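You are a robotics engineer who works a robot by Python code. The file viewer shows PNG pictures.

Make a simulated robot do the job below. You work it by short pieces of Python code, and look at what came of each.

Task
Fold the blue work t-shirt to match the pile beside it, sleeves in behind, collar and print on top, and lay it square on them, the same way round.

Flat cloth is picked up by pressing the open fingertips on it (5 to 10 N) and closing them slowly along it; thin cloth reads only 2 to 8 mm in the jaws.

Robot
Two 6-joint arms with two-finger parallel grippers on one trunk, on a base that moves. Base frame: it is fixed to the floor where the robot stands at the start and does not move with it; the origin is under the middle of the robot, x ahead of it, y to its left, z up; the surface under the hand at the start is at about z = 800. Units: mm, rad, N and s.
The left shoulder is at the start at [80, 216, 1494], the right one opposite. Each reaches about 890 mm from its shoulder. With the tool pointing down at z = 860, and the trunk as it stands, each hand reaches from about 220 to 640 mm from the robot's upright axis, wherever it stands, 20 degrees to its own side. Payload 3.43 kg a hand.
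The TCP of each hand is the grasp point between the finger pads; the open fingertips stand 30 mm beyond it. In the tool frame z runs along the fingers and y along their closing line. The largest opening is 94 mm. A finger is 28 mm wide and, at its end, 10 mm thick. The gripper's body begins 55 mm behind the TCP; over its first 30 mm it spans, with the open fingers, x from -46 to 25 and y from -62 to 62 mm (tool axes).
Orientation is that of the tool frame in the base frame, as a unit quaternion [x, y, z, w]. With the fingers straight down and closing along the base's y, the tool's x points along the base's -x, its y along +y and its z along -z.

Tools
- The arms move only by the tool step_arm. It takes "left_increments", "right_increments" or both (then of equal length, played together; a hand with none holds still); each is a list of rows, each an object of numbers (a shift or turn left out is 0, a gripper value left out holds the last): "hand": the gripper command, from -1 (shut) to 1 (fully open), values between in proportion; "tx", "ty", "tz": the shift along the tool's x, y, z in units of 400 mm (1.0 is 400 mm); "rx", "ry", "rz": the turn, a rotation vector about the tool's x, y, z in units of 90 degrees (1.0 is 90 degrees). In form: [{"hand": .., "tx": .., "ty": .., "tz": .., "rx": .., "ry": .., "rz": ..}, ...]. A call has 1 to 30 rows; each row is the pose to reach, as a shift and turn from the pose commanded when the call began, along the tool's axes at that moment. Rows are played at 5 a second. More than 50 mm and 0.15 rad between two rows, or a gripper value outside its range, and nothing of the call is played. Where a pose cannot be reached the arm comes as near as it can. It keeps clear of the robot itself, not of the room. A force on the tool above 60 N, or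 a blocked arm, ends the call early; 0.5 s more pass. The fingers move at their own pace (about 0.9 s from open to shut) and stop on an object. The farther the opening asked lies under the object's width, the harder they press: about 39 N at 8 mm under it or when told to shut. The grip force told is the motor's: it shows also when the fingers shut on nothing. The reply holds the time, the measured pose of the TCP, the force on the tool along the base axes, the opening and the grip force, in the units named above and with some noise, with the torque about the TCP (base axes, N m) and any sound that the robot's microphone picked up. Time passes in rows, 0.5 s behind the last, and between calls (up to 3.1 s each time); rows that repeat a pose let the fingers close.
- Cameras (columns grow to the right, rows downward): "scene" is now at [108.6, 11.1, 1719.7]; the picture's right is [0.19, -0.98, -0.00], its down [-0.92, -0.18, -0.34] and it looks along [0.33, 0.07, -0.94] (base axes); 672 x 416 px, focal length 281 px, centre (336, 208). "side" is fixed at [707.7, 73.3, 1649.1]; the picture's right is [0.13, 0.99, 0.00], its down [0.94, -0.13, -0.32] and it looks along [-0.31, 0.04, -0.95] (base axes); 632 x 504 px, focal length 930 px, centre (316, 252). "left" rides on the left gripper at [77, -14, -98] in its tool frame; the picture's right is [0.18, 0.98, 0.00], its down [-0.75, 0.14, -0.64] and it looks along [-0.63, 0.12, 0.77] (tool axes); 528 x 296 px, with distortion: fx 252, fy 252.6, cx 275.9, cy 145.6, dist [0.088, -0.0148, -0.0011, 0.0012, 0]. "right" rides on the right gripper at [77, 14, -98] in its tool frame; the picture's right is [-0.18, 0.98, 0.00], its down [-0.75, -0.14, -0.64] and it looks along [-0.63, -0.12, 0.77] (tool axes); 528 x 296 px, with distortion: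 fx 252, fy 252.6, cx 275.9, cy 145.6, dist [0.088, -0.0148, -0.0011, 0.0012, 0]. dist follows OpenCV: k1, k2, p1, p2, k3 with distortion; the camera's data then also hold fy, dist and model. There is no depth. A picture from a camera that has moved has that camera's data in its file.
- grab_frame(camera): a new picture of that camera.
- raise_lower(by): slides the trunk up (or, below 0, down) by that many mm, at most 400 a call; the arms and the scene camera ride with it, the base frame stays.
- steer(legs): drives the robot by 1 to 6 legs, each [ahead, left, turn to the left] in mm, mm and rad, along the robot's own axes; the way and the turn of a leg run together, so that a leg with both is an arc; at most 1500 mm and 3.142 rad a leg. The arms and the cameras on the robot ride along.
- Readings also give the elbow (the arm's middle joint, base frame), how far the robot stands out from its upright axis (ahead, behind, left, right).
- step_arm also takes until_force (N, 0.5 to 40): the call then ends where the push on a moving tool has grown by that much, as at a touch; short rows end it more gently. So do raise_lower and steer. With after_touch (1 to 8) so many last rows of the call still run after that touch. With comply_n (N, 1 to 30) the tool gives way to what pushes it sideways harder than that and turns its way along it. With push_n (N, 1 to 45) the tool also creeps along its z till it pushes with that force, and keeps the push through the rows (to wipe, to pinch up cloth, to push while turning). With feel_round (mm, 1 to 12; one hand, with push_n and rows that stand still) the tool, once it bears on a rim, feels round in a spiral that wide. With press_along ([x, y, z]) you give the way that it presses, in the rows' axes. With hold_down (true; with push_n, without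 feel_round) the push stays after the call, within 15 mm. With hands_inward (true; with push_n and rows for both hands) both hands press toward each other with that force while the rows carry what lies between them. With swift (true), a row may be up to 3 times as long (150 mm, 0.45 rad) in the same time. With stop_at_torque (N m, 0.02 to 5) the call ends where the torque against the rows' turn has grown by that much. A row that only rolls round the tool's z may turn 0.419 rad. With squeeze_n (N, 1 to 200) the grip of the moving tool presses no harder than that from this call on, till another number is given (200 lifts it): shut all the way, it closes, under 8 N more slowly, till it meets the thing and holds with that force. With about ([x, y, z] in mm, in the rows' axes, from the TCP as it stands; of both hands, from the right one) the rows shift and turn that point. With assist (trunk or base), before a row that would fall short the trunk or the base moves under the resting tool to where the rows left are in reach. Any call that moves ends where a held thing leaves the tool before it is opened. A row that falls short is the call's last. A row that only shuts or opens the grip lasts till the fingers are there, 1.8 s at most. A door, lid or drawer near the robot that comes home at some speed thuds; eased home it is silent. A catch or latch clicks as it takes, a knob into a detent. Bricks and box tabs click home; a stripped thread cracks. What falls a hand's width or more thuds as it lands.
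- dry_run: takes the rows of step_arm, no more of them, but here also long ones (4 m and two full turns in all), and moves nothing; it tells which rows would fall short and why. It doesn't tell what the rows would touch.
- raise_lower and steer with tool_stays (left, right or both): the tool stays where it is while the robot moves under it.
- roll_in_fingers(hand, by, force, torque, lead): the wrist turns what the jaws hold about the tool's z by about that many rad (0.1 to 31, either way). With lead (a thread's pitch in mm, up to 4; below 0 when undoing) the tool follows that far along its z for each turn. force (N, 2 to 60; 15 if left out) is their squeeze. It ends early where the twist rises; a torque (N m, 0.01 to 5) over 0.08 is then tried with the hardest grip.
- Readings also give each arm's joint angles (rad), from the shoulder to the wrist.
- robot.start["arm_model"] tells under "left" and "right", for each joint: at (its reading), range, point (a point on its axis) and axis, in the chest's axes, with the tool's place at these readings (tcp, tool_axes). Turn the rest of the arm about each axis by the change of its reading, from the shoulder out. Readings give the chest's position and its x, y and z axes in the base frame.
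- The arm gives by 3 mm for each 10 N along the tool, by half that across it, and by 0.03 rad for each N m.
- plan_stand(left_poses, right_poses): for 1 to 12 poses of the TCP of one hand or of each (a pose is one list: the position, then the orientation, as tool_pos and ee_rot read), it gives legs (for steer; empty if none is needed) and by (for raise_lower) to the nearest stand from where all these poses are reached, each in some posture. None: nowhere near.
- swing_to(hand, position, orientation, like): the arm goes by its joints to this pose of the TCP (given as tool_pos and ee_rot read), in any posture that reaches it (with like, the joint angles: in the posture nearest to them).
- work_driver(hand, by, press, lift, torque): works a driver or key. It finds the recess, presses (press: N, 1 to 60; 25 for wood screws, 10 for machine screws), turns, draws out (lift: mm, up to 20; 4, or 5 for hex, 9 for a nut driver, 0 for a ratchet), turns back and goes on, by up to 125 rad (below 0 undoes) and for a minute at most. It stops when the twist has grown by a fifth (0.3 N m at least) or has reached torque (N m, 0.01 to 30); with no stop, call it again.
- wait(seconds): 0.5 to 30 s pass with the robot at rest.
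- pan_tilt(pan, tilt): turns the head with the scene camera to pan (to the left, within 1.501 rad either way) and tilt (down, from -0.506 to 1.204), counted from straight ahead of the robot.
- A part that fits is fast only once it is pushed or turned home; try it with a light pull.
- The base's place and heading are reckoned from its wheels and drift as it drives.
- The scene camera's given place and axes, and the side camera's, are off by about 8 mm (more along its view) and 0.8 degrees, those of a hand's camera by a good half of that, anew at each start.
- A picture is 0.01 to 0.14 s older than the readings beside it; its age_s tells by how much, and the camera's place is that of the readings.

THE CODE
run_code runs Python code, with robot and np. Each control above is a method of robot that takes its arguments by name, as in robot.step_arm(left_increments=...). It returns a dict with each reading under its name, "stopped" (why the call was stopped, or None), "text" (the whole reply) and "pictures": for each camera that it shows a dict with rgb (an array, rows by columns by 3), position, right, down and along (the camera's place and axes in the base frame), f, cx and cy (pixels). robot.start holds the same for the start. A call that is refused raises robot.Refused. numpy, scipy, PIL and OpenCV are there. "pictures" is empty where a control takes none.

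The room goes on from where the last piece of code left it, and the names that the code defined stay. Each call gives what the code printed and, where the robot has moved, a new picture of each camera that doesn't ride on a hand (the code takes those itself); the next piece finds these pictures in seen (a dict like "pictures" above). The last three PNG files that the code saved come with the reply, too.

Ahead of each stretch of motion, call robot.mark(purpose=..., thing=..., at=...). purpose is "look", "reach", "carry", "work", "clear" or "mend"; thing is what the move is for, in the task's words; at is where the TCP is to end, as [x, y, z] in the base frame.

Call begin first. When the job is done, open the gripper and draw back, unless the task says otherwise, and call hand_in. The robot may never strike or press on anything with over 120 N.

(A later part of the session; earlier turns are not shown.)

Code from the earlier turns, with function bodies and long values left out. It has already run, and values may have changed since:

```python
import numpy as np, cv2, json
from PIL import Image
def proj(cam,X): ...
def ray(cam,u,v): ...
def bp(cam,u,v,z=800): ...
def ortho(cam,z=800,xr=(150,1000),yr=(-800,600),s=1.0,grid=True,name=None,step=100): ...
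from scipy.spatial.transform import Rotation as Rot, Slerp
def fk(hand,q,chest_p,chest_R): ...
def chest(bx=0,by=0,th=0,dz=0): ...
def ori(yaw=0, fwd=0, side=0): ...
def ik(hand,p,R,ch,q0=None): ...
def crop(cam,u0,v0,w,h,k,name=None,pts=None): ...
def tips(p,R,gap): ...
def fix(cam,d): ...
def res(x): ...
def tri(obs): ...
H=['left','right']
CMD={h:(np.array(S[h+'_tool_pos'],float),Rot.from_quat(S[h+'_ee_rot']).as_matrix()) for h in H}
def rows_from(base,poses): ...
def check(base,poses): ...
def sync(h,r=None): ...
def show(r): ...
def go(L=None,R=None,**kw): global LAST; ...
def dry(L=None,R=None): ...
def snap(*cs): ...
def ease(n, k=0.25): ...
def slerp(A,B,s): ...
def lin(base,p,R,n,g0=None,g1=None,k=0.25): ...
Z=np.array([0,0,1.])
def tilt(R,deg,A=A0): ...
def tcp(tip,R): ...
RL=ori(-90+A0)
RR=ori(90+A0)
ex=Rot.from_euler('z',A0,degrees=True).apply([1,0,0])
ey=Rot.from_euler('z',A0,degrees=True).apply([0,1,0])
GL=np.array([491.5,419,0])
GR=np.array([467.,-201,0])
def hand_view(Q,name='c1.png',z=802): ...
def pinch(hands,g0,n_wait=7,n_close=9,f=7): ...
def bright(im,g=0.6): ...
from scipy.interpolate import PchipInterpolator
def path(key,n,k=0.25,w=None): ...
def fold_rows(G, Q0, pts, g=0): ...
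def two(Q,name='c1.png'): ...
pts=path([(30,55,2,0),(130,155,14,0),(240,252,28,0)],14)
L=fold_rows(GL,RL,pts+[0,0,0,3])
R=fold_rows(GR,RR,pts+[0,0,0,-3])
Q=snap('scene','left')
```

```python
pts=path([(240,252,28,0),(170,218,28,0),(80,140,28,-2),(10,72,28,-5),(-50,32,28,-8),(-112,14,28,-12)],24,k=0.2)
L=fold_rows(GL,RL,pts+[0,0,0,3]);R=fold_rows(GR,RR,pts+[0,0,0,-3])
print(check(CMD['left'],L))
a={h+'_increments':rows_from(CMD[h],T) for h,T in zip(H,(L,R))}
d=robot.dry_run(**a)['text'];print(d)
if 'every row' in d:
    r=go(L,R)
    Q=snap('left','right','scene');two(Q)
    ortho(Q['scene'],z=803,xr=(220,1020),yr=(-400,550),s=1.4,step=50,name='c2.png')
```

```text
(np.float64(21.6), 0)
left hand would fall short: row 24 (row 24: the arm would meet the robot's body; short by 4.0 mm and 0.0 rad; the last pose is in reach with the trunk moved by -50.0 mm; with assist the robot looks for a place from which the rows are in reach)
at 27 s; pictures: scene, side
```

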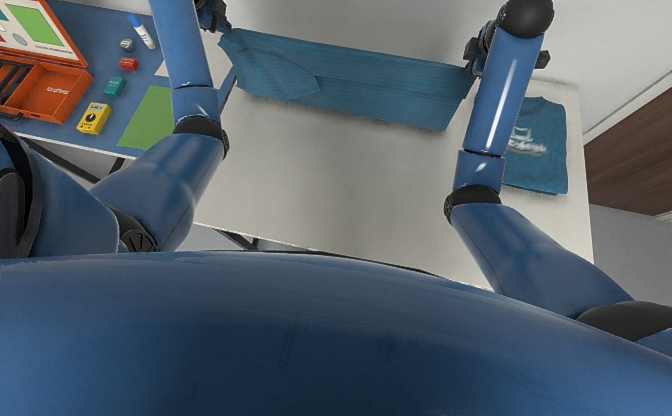

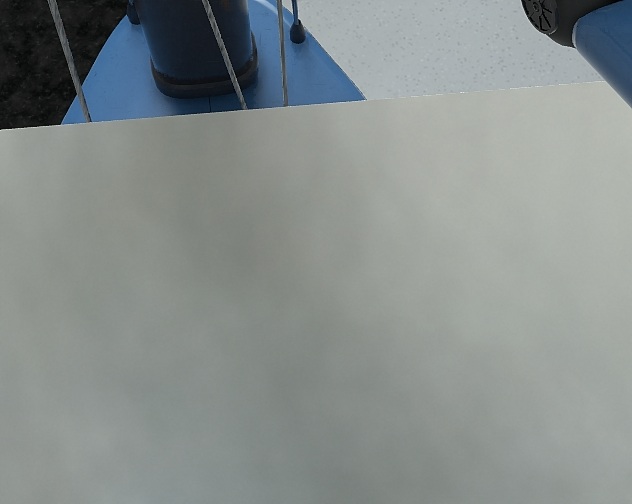

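```python
pts=path([(240,252,28,0),(170,218,28,0),(80,140,28,-2),(10,72,27,-5),(-50,32,26,-8),(-108,13,24,-12)],24,k=0.2)
L=fold_rows(GL,RL,pts+[0,0,0,3]);R=fold_rows(GR,RR,pts+[0,0,0,-3])
a={h+'_increments':rows_from(CMD[h],T) for h,T in zip(H,(L,R))}
d=robot.dry_run(**a)['text'];print(d)
if 'every row' in d:
    r=go(L,R)
    Q=snap('left','right','scene');two(Q)
    ortho(Q['scene'],z=803,xr=(220,1020),yr=(-400,550),s=1.4,step=50,name='c2.png')
```

```text
every row is in reach
stopped: None t 32.6 trunk [-690.0, 150.0] base [2.2, 0.5, 0.001]
left [369.8, 414.2, 842.5] cmd [371.04 414.76 843.41] dang 0.005 F [3.0, -3.2, 6.0] gap 2.1 39.0 elbow [54.0, 188.0, 997.0]
right [344.9, -210.3, 840.6] cmd [ 346.3  -211.24  843.41] dang 0.002 F [3.5, 2.3, 0.6] gap 3.4 38.7 elbow [-70.0, -224.0, 1027.0]
left joints allow a turn about the tool's z of: [0.524, -5.236]
right joints allow a turn about the tool's z of: [4.363, -1.396]
at 33 s; pictures: scene, side, c1.png, c2.png
```

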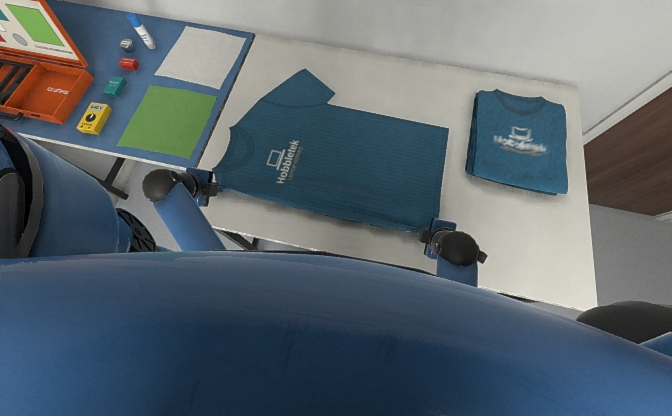

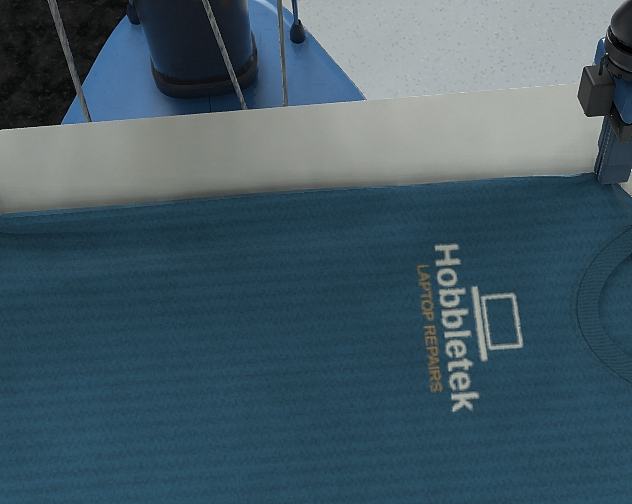

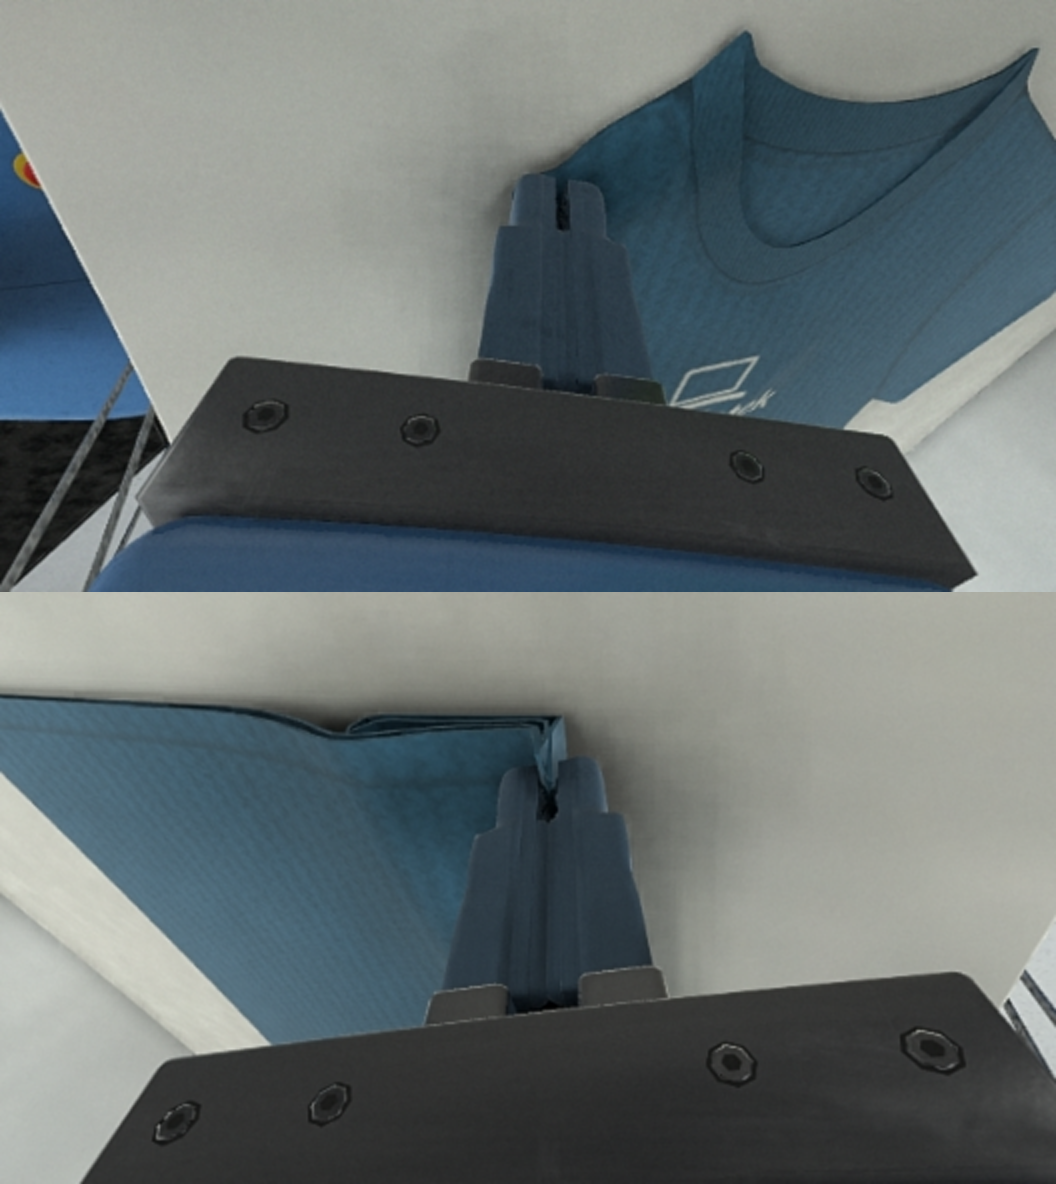

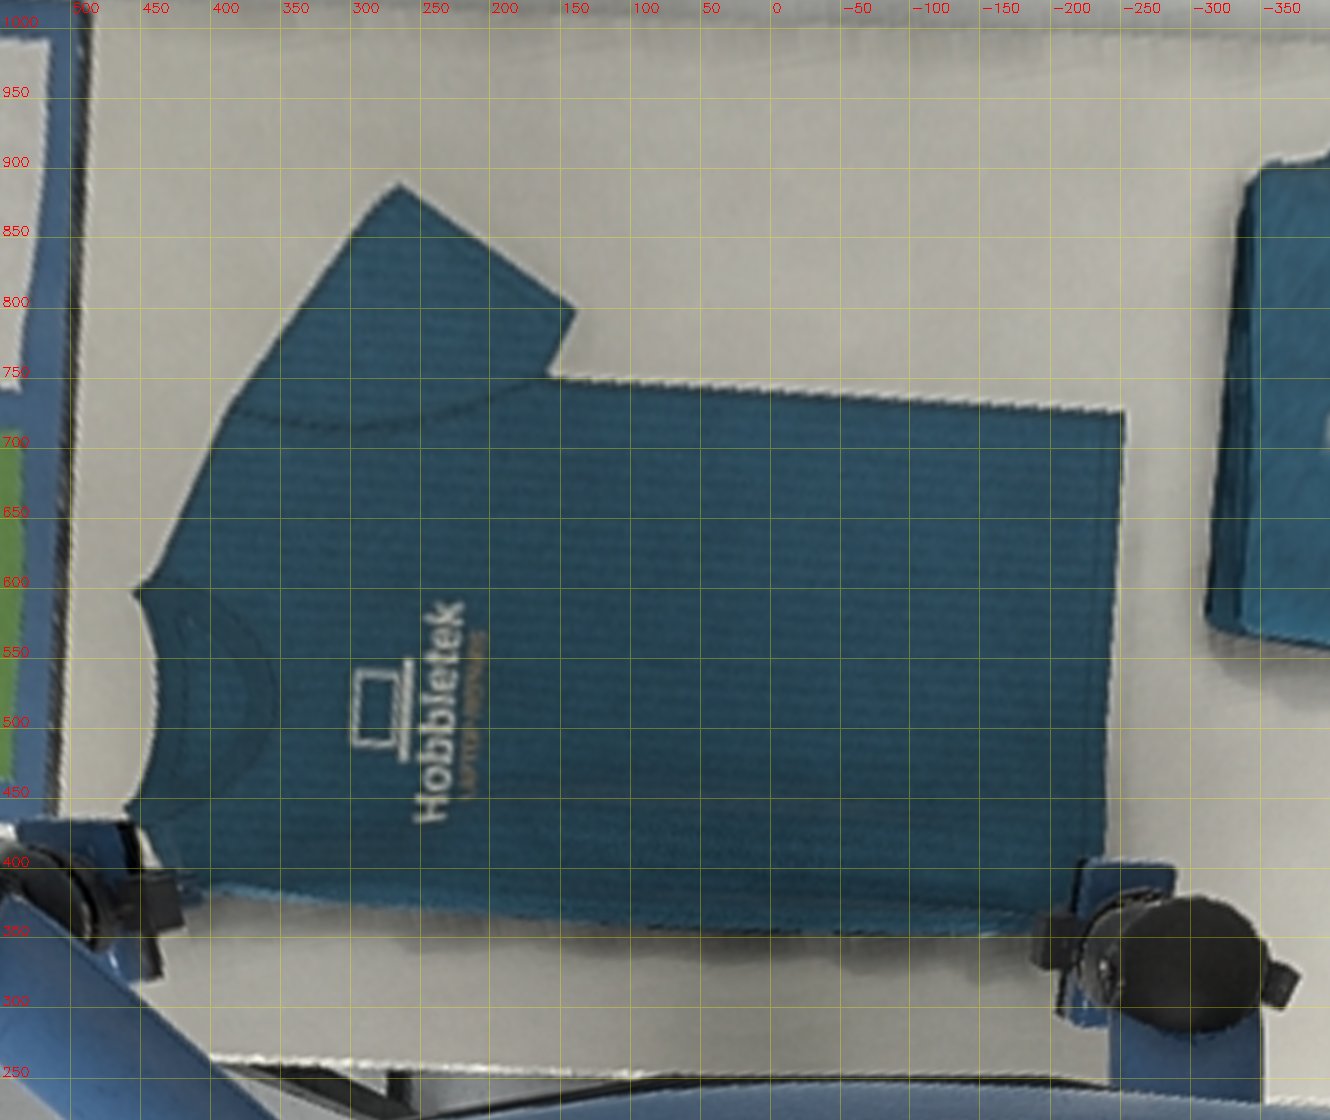

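```python
Q=snap('left','right','side','scene')
Image.fromarray(bright(crop(Q['right'],100,30,220,80,8),0.6)).save('c1.png')
for uv in [(174,70),(182,62),(272,65),(130,60)]: print(bp(Q['right'],*uv,803),bp(Q['right'],*uv,812))
ortho(Q['side'],z=803,xr=(280,700),yr=(-250,480),s=2,step=50,name='c2.png');
```

```text
[ 434.81 -228.29  803.  ] [ 423.92 -232.31  812.  ]
[ 424.46 -233.38  803.  ] [ 414.36 -237.01  812.  ]
[ 360.99 -229.53  803.  ] [ 355.8  -233.45  812.  ]
[ 471.59 -235.97  803.  ] [ 457.85 -239.4   812.  ]
at 33 s; pictures: c1.png, c2.png
```

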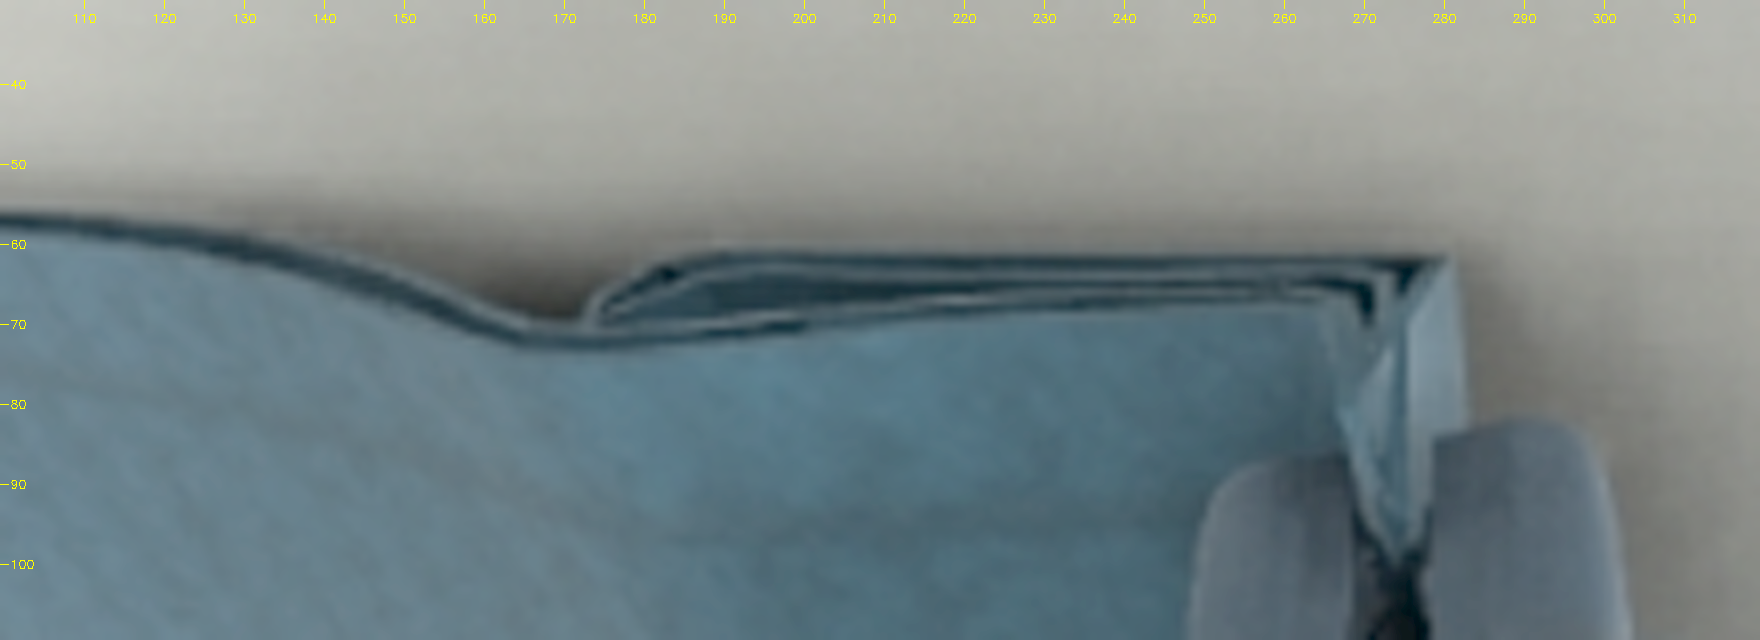

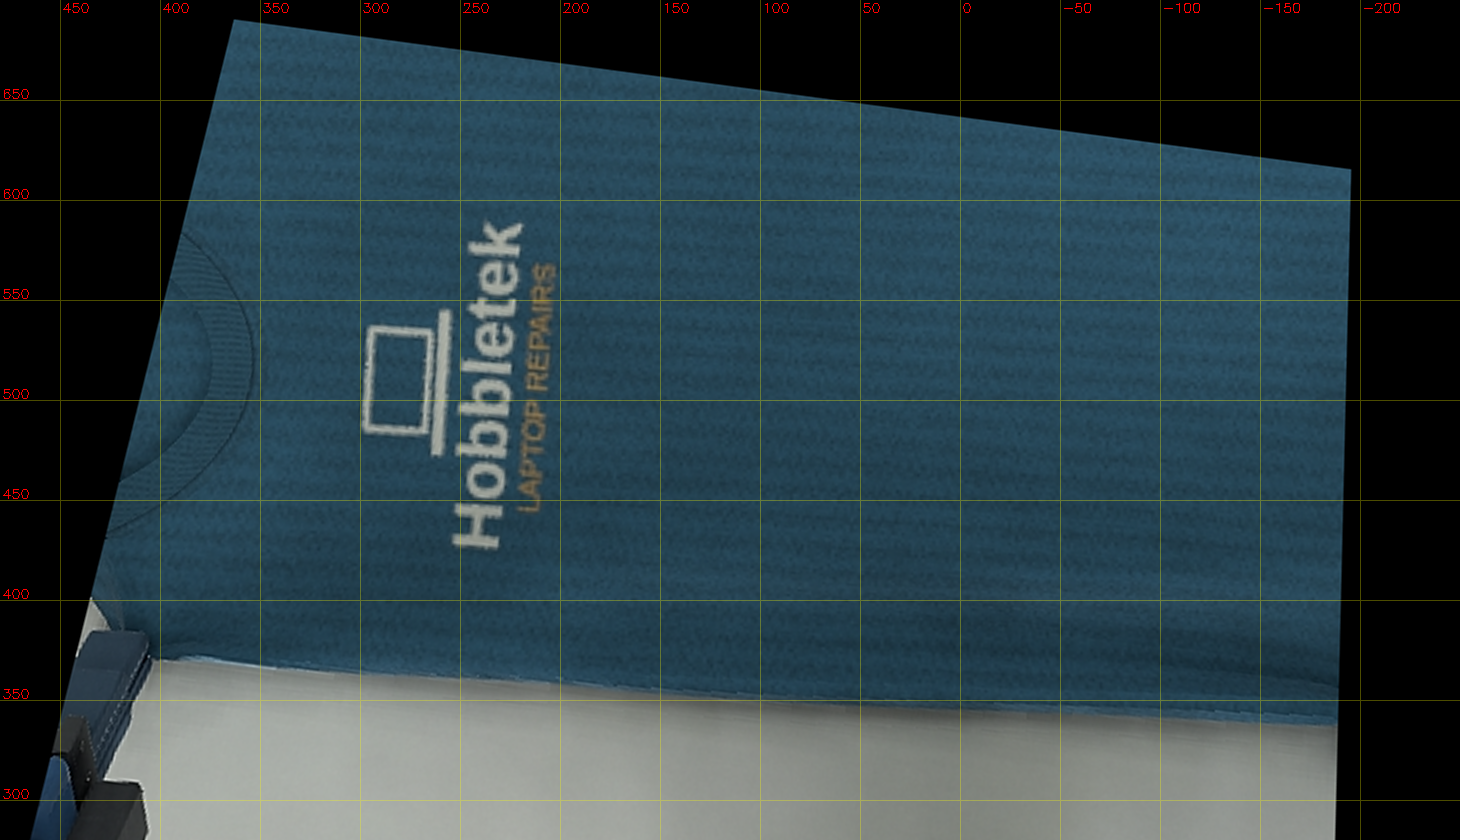

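```python
robot.mark(purpose='clear',thing='blue work t-shirt, let go of near fold',at=[470,405,905])
pts=np.array([(-108,13,24,-12),(-108,13,24,-12),(-109,14,24,-12),(-110,15,23,-12),(-112,20,21,-12),(-112,32,18,-12),(-106,48,15,-12),(-90,62,12,-13),(-65,70,9,-14),(-40,72,6,-15),(-20,72,4,-16)],float)
gs=[14,26,32,34,34,36,40,46,52,58,60]
L=[(p,Q_,g) for (p,Q_,_),g in zip(fold_rows(GL,RL,pts+[0,0,0,3]),gs)];R=[(p,Q_,g) for (p,Q_,_),g in zip(fold_rows(GR,RR,pts+[0,0,0,-3]),gs)]
def safe(L=None,R=None,**kw):
    a={h+'_increments':rows_from(CMD[h],T) for h,T in zip(H,(L,R)) if T is not None}
    print([check(CMD[h],T) for h,T in zip(H,(L,R)) if T is not None])
    d=robot.dry_run(**a)['text'];print(d)
    if 'every row' in d: return go(L,R,**kw)
r=safe(L,R)
Q=snap('left','right','scene','side');two(Q)
ortho(Q['scene'],z=804,xr=(280,920),yr=(-350,520),s=1.8,step=50,name='c2.png')
ortho(Q['side'],z=804,xr=(280,700),yr=(-250,480),s=2,step=50,name='c3.png');
```

```text
[(np.float64(27.8), 0.052), (np.float64(27.8), 0.052)]
every row is in reach
stopped: None t 36.4 trunk [-690.0, 150.0] base [2.2, 0.5, 0.001]
left [468.0, 406.6, 904.0] cmd [468.91 406.88 904.93] dang 0.004 F [0.3, -0.7, 4.4] gap 61.0 0.0 elbow [172.0, 265.0, 1010.1]
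right [443.1, -218.8, 902.0] cmd [ 444.18 -219.11  904.93] dang 0.001 F [1.2, -0.1, -1.1] gap 58.4 0.1 elbow [116.0, -216.0, 997.0]
left joints allow a turn about the tool's z of: [0.873, -5.061]
right joints allow a turn about the tool's z of: [4.538, -1.396]
at 36 s; pictures: scene, side, c1.png, c2.png, c3.png
```

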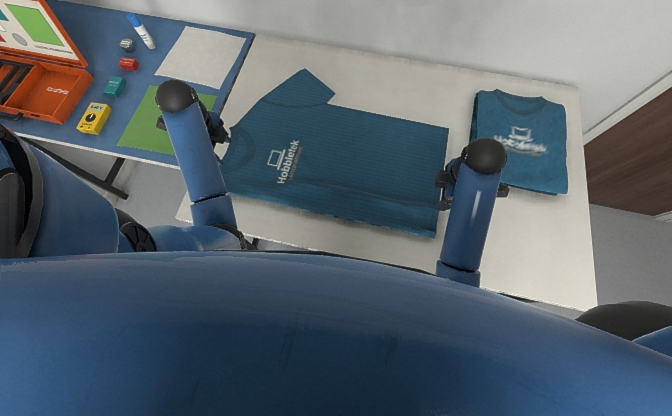

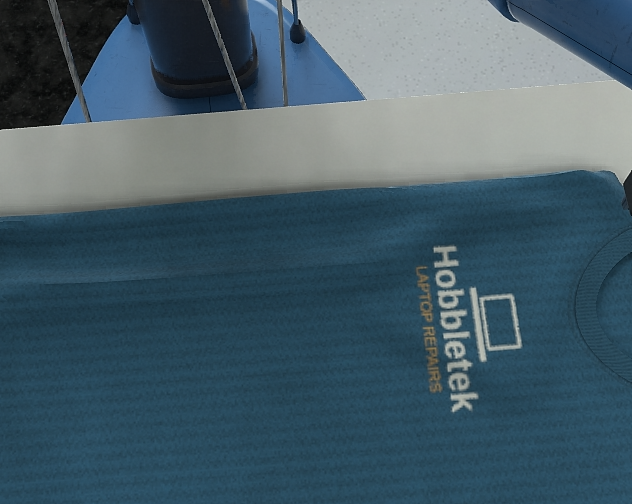

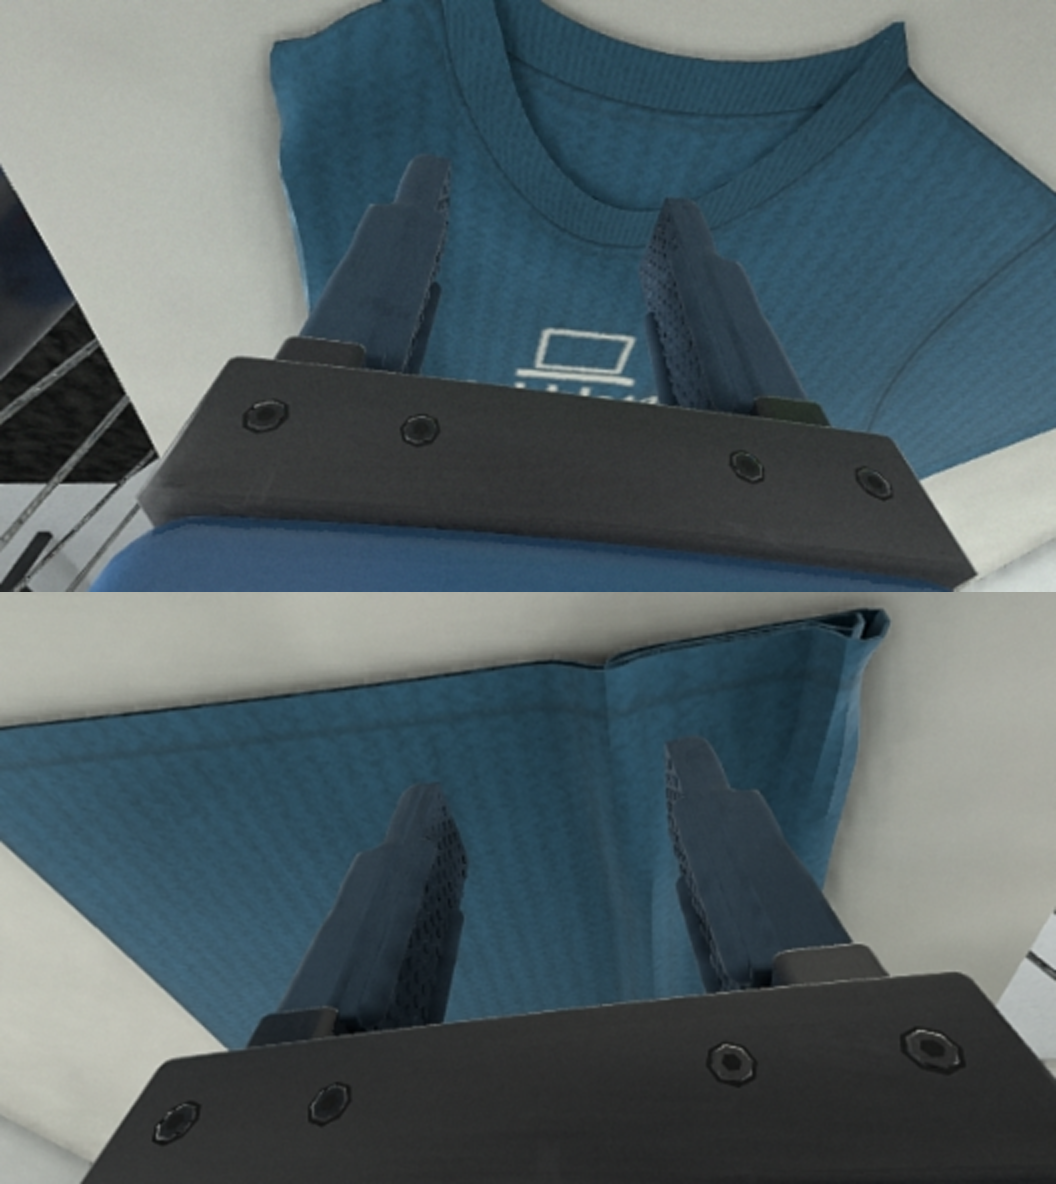

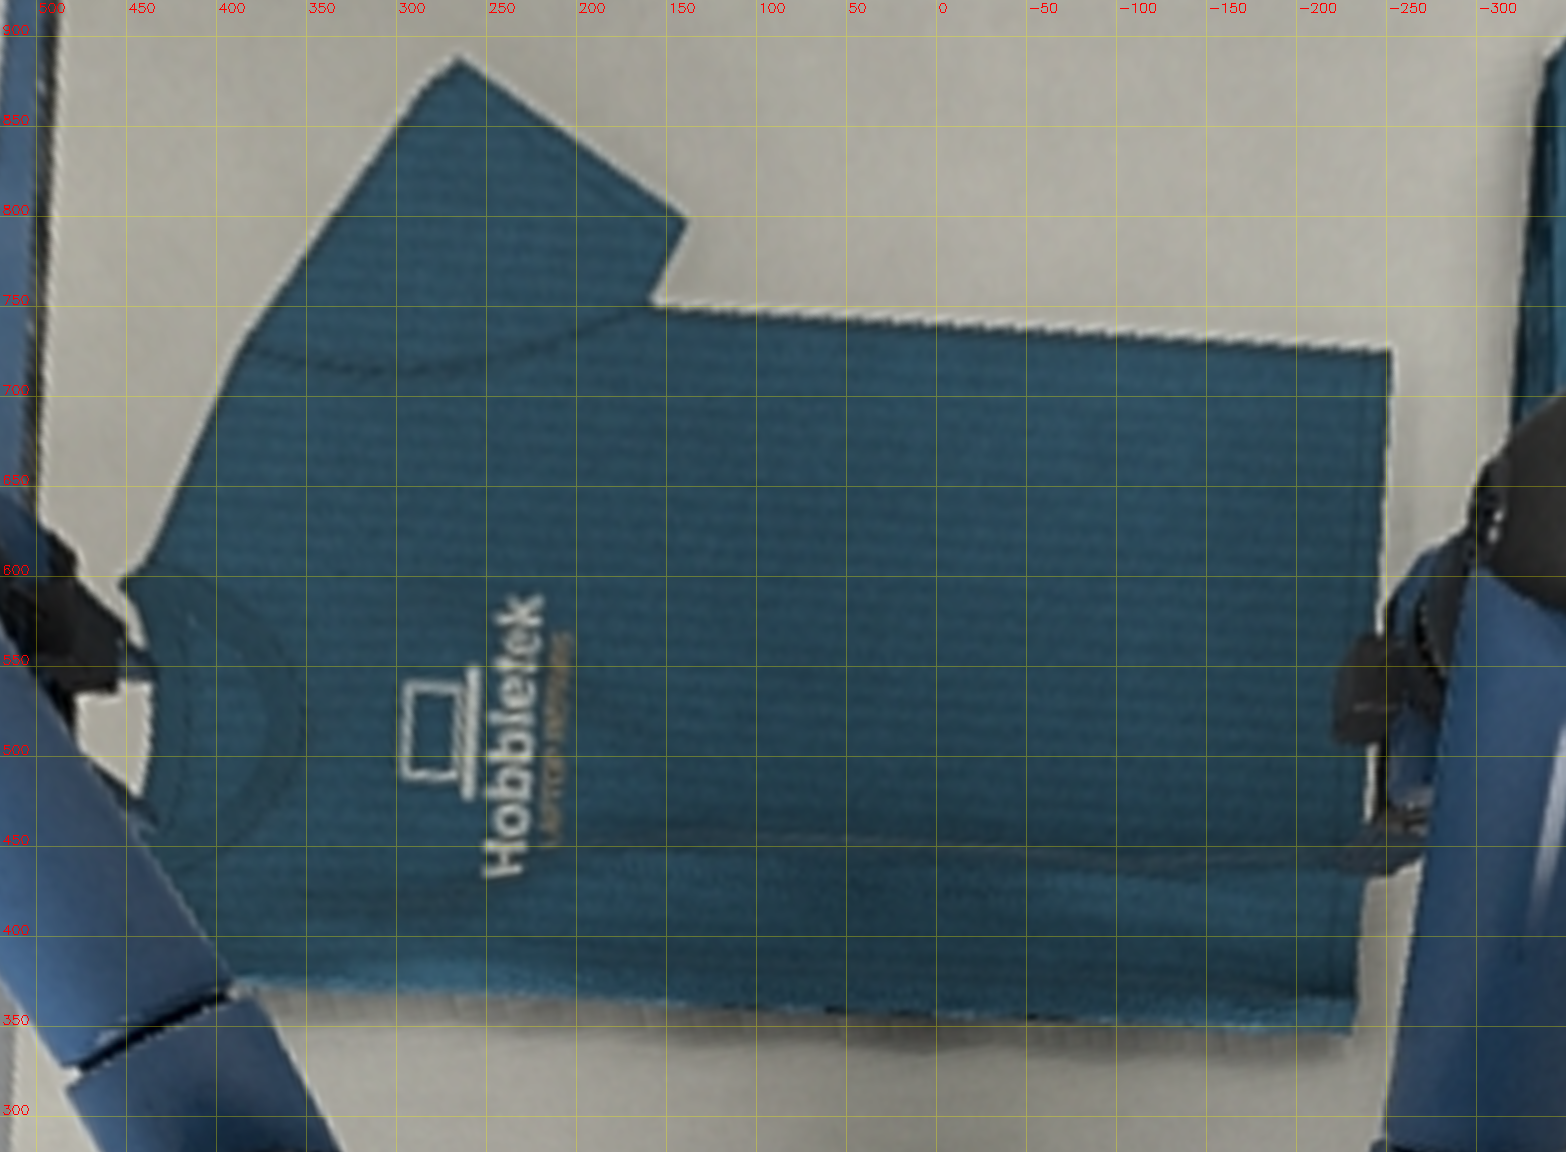

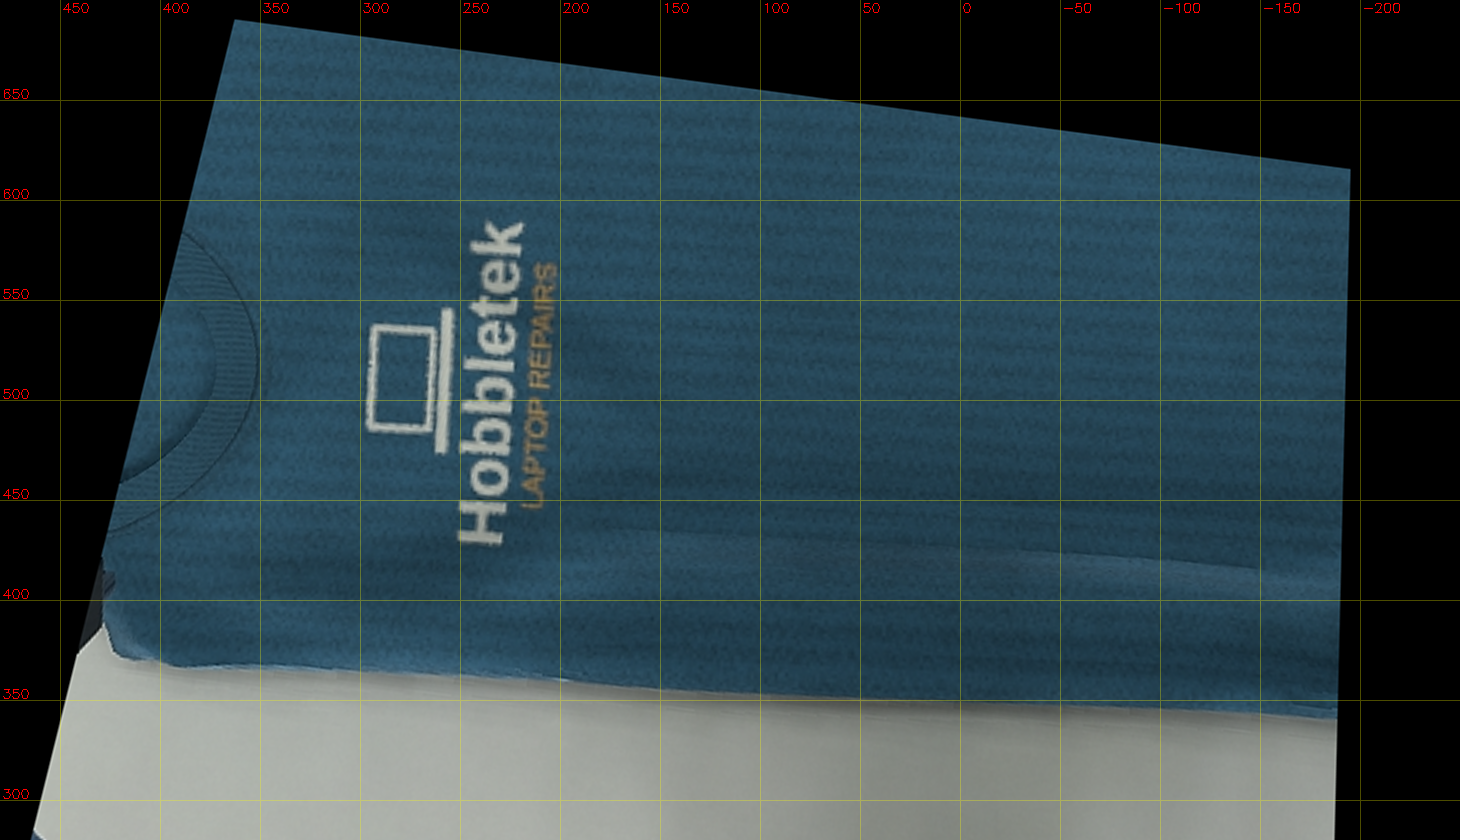

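```python
A0=-3.0
RL=ori(-90+A0);RR=ori(90+A0)
ex=Rot.from_euler('z',A0,degrees=True).apply([1,0,0]);ey=Rot.from_euler('z',A0,degrees=True).apply([0,1,0])
def tilt(R,deg): return Rot.from_rotvec(-np.radians(deg)*ey).as_matrix()@R
GL=np.array([653.,390,0]);GR=np.array([621.,-224,0])
for top in [(-235,250),(-210,225),(-195,210),(-180,200)]:
  for t in [25,30,35,40,45]:
    keyL=[(0,0,0,0),(-120,140,22,0),(-235,250,38,0)]
    keyR=[(0,0,0,0),(-110,130,20,0),(*top,t,0)]
    a={h+'_increments':rows_from(CMD[h],T) for h,T in zip(H,(fold_rows(GL,RL,keyL),fold_rows(GR,RR,keyR)))}
    print(top,t,robot.dry_run(**a)['text'][:170])
for e in [5,10,15,20,25,30]:
    k=[(0,0,0,0),(e,12,0,0),(e+10,40,0,0)]
    a={h+'_increments':rows_from(CMD[h],T) for h,T in zip(H,(fold_rows(GL,RL,k),fold_rows(GR,RR,k)))}
    print(e,robot.dry_run(**a)['text'][:170])
```

```text
(-235, 250) 25 right hand would fall short: row 3 (row 3: joint 5 at its end (1 is at the shoulder); short by 83.0 mm and 0.035 rad; the last pose is in reach with the trunk moved by 10
(-235, 250) 30 right hand would fall short: row 3 (row 3: joint 3, 5 at its end (1 is at the shoulder); short by 51.0 mm and 0.052 rad; the last pose is in reach with the trunk moved by
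(-235, 250) 35 right hand would fall short: row 3 (row 3: joint 3 at its end (1 is at the shoulder); short by 58.0 mm and 0.087 rad; the last pose is in reach with the trunk moved by 10
(-235, 250) 40 right hand would fall short: row 3 (row 3: joint 3 at its end (1 is at the shoulder); short by 63.0 mm and 0.122 rad; the last pose is in reach with the trunk moved by 10
(-235, 250) 45 right hand would fall short: row 3 (row 3: joint 3 at its end (1 is at the shoulder); short by 66.0 mm and 0.157 rad; the last pose is in reach with the trunk moved by 10
(-210, 225) 25 right hand would fall short: row 3 (row 3: joint 5 at its end (1 is at the shoulder); short by 36.0 mm and 0.017 rad; the last pose is in reach with the trunk moved by 50
(-210, 225) 30 right hand would fall short: row 3 (row 3: joint 3 at its end (1 is at the shoulder); short by 19.0 mm and 0.017 rad; the last pose is in reach with the trunk moved by 50
(-210, 225) 35 right hand would fall short: row 3 (row 3: joint 3 at its end (1 is at the shoulder); short by 26.0 mm and 0.052 rad; the last pose is in reach with the trunk moved by 50
(-210, 225) 40 right hand would fall short: row 3 (row 3: joint 3 at its end (1 is at the shoulder); short by 31.0 mm and 0.07 rad; the last pose is in reach with the trunk moved by 50.
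(-210, 225) 45 right hand would fall short: row 3 (row 3: joint 3 at its end (1 is at the shoulder); short by 34.0 mm and 0.105 rad; the last pose is in reach with the trunk moved by 50
(-195, 210) 25 right hand would fall short: row 3 (row 3: joint 5 at its end (1 is at the shoulder); short by 10.0 mm and 0.0 rad; the last pose is in reach with the trunk moved by 50.0
(-195, 210) 30 every row is in reach
(-195, 210) 35 right hand would fall short: row 3 (row 3: joint 3 at its end (1 is at the shoulder); short by 7.0 mm and 0.017 rad; the last pose is in reach with the trunk moved by 50.
(-195, 210) 40 right hand would fall short: row 3 (row 3: joint 3 at its end (1 is at the shoulder); short by 12.0 mm and 0.035 rad; the last pose is in reach with the trunk moved by 50
(-195, 210) 45 right hand would fall short: row 3 (row 3: joint 3 at its end (1 is at the shoulder); short by 14.0 mm and 0.052 rad; the last pose is in reach with the trunk moved by 50
(-180, 200) 25 every row is in reach
(-180, 200) 30 every row is in reach
(-180, 200) 35 every row is in reach
(-180, 200) 40 every row is in reach
(-180, 200) 45 every row is in reach
5 every row is in reach
10 every row is in reach
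15 every row is in reach
20 left hand would fall short: row 2 (row 2: the arm is stretched; short by 8.0 mm and 0.0 rad; another posture of the arm reaches the last pose; with assist the robot looks
25 left hand would fall short: row 2, 3 (row 2: the arm is stretched; short by 14.0 mm and 0.0 rad; the last pose is in reach with the trunk moved by -50.0 mm; with assist t
30 left hand would fall short: row 2, 3 (row 2: the arm is stretched; short by 20.0 mm and 0.0 rad; the last pose is in reach with the trunk moved by -50.0 mm; with assist t
at 36 s; pictures: scene, side
```

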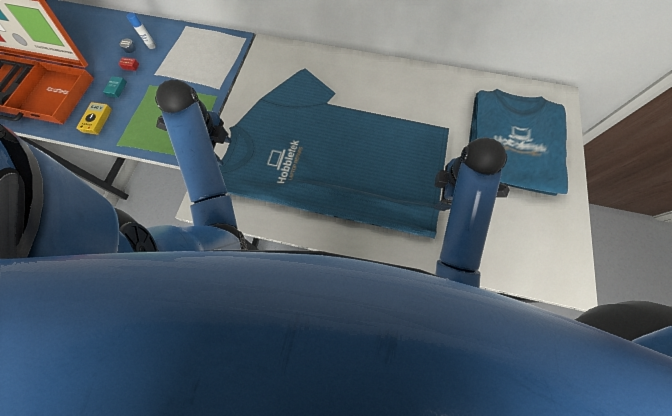

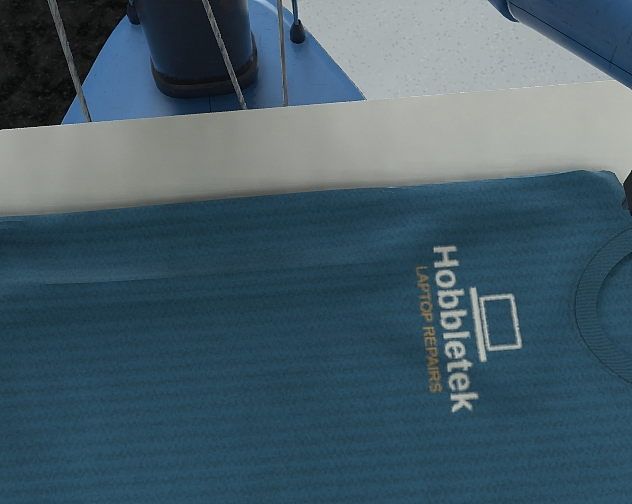

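```python
robot.mark(purpose='reach',thing='blue work t-shirt, pinch far fold line',at=[653,390,832])
def arc(base,p,R,n,g0,g1,lift=0.5):
    out=[]
    for s in ease(n):
        q=base[0]+s*(np.array(p)-base[0]); q[2]=base[0][2]+(s**2.2)*(p[2]-base[0][2])
        out.append((q,slerp(base[1],R,s),g0+s*(g1-g0)))
    return out
L=arc(CMD['left'],GL+Z*843,RL,9,60,60);R=arc(CMD['right'],GR+Z*843,RR,9,60,56)
r=safe(L,R)
Q=snap('left','right');hand_view(Q)
```

```text
[(np.float64(29.0), 0.01), (np.float64(28.0), 0.01)]
every row is in reach
stopped: None t 38.7 trunk [-690.0, 150.0] base [2.2, 0.5, 0.001]
left [651.8, 390.3, 843.0] cmd [653. 390. 843.] dang 0.005 F [2.5, -0.7, 2.8] gap 61.0 0.1 elbow [341.0, 297.0, 1118.0]
right [619.6, -223.6, 840.7] cmd [ 621. -224.  843.] dang 0.002 F [1.0, 1.6, -2.1] gap 55.4 0.0 elbow [288.0, -219.0, 1060.0]
left joints allow a turn about the tool's z of: [1.047, -4.887]
right joints allow a turn about the tool's z of: [4.538, -1.396]
at 39 s; pictures: scene, side, c1.png
```

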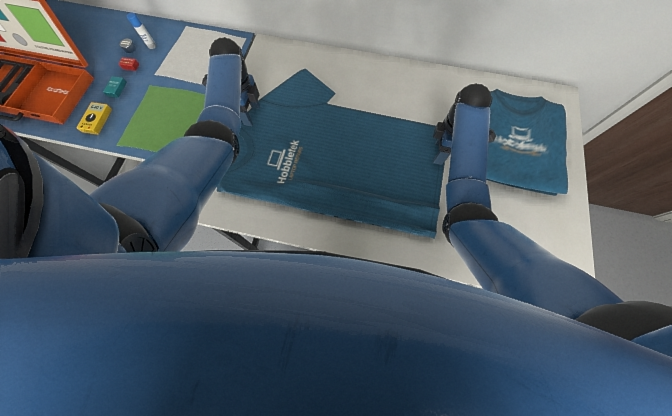

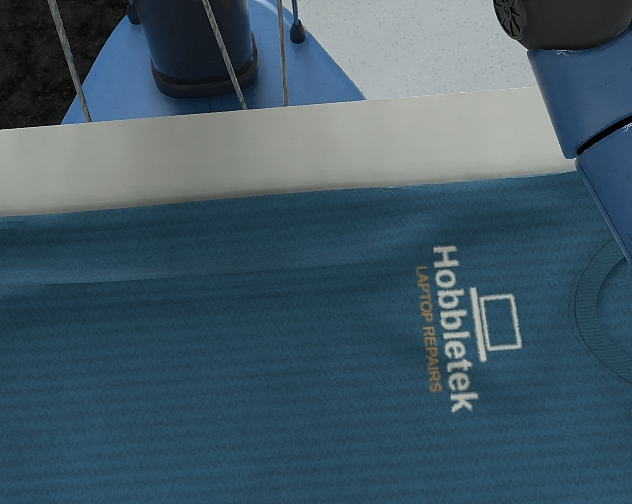

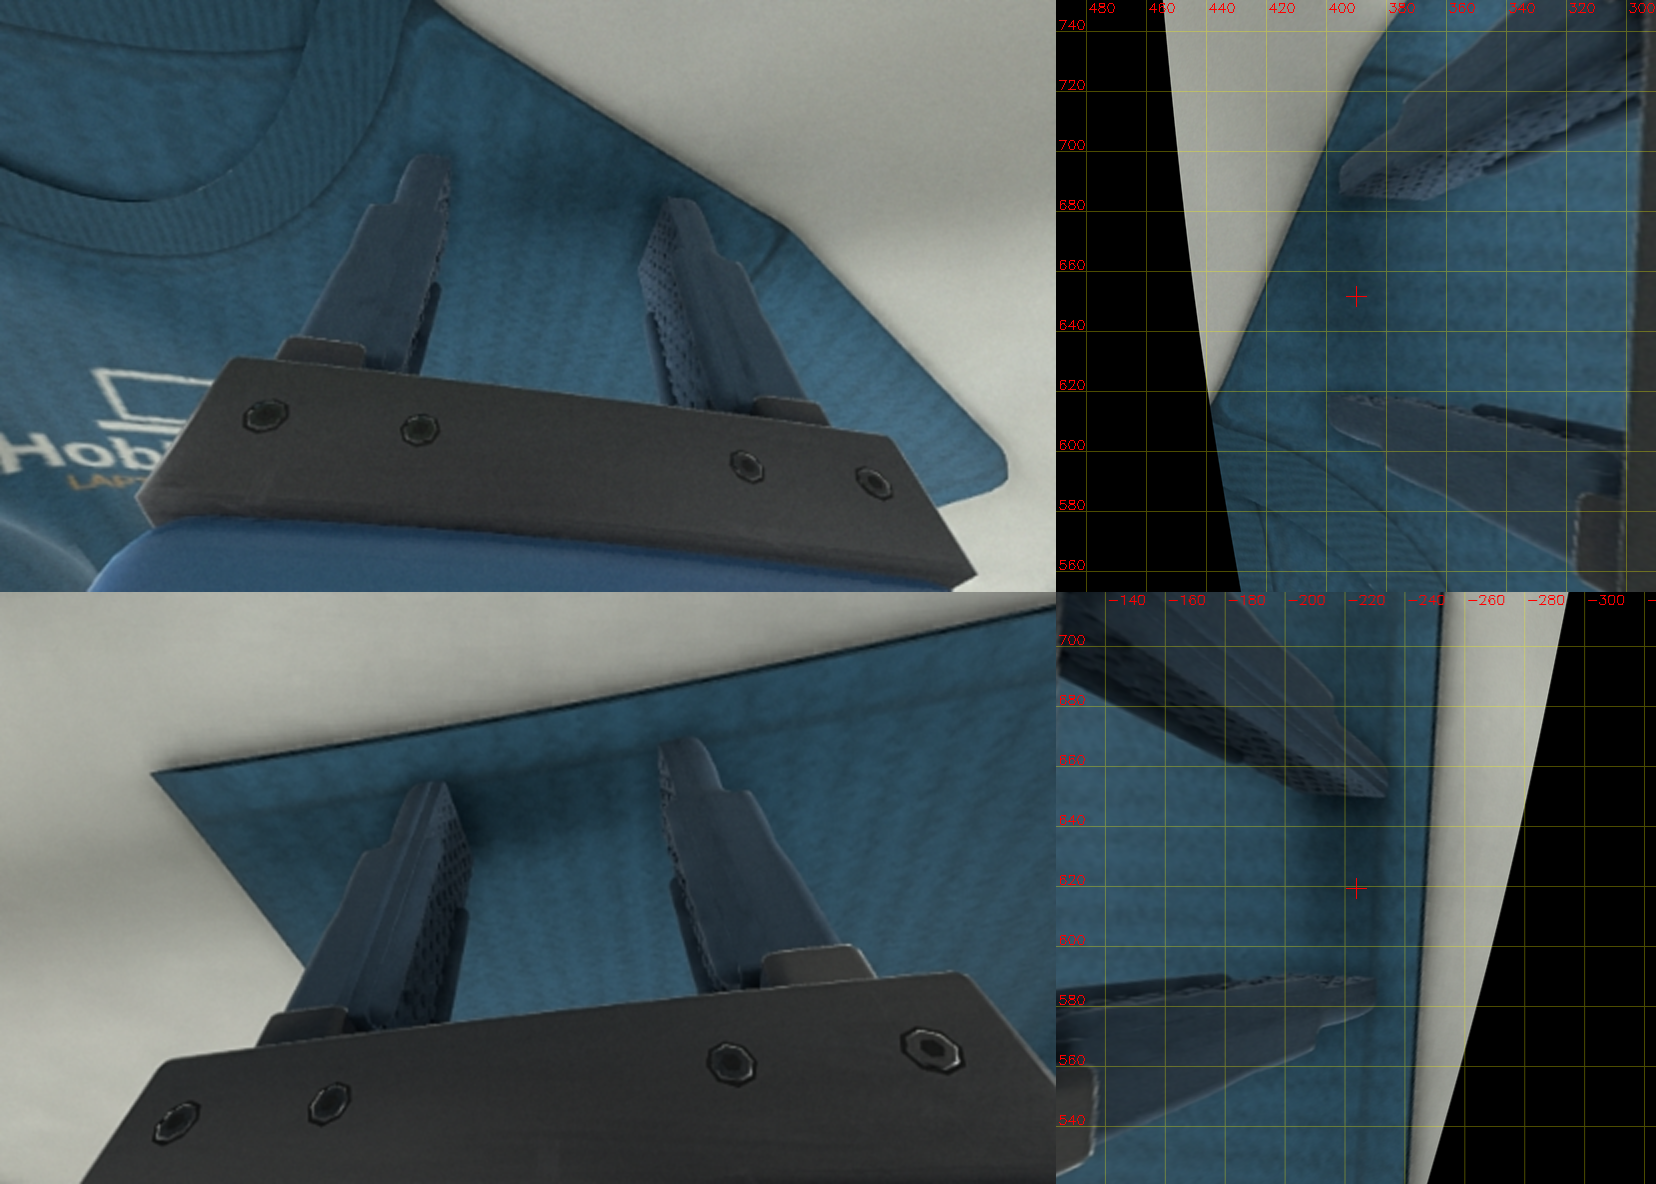

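```python
def pinch(gd,n_wait=6,n_close=7,f=8):
    T={h:[(CMD[h][0],CMD[h][1],g) for g in [g0]*n_wait+list(np.linspace(g0,0,n_close+1)[1:])+[0]] for h,g0 in gd.items()}
    return go(T.get('left'),T.get('right'),push_n=f)
r=pinch({'left':60,'right':56})
Q=snap('left','right','scene');two(Q)
ortho(Q['scene'],z=804,xr=(280,920),yr=(-350,520),s=1.5,step=50,name='c2.png');
```

```text
stopped: None t 43.2 trunk [-690.0, 150.0] base [2.2, 0.5, 0.001]
left [651.4, 390.1, 832.5] cmd [653. 390. 843.] dang 0.002 F [2.4, -2.8, 7.8] gap 3.4 32.1 elbow [345.0, 298.0, 1123.0]
right [619.6, -223.7, 832.6] cmd [ 621. -224.  843.] dang 0.006 F [1.0, 1.2, 7.4] gap 4.5 31.4 elbow [288.0, -219.0, 1060.0]
left joints allow a turn about the tool's z of: [1.047, -4.887]
right joints allow a turn about the tool's z of: [4.538, -1.396]
at 43 s; pictures: scene, side, c1.png, c2.png
```

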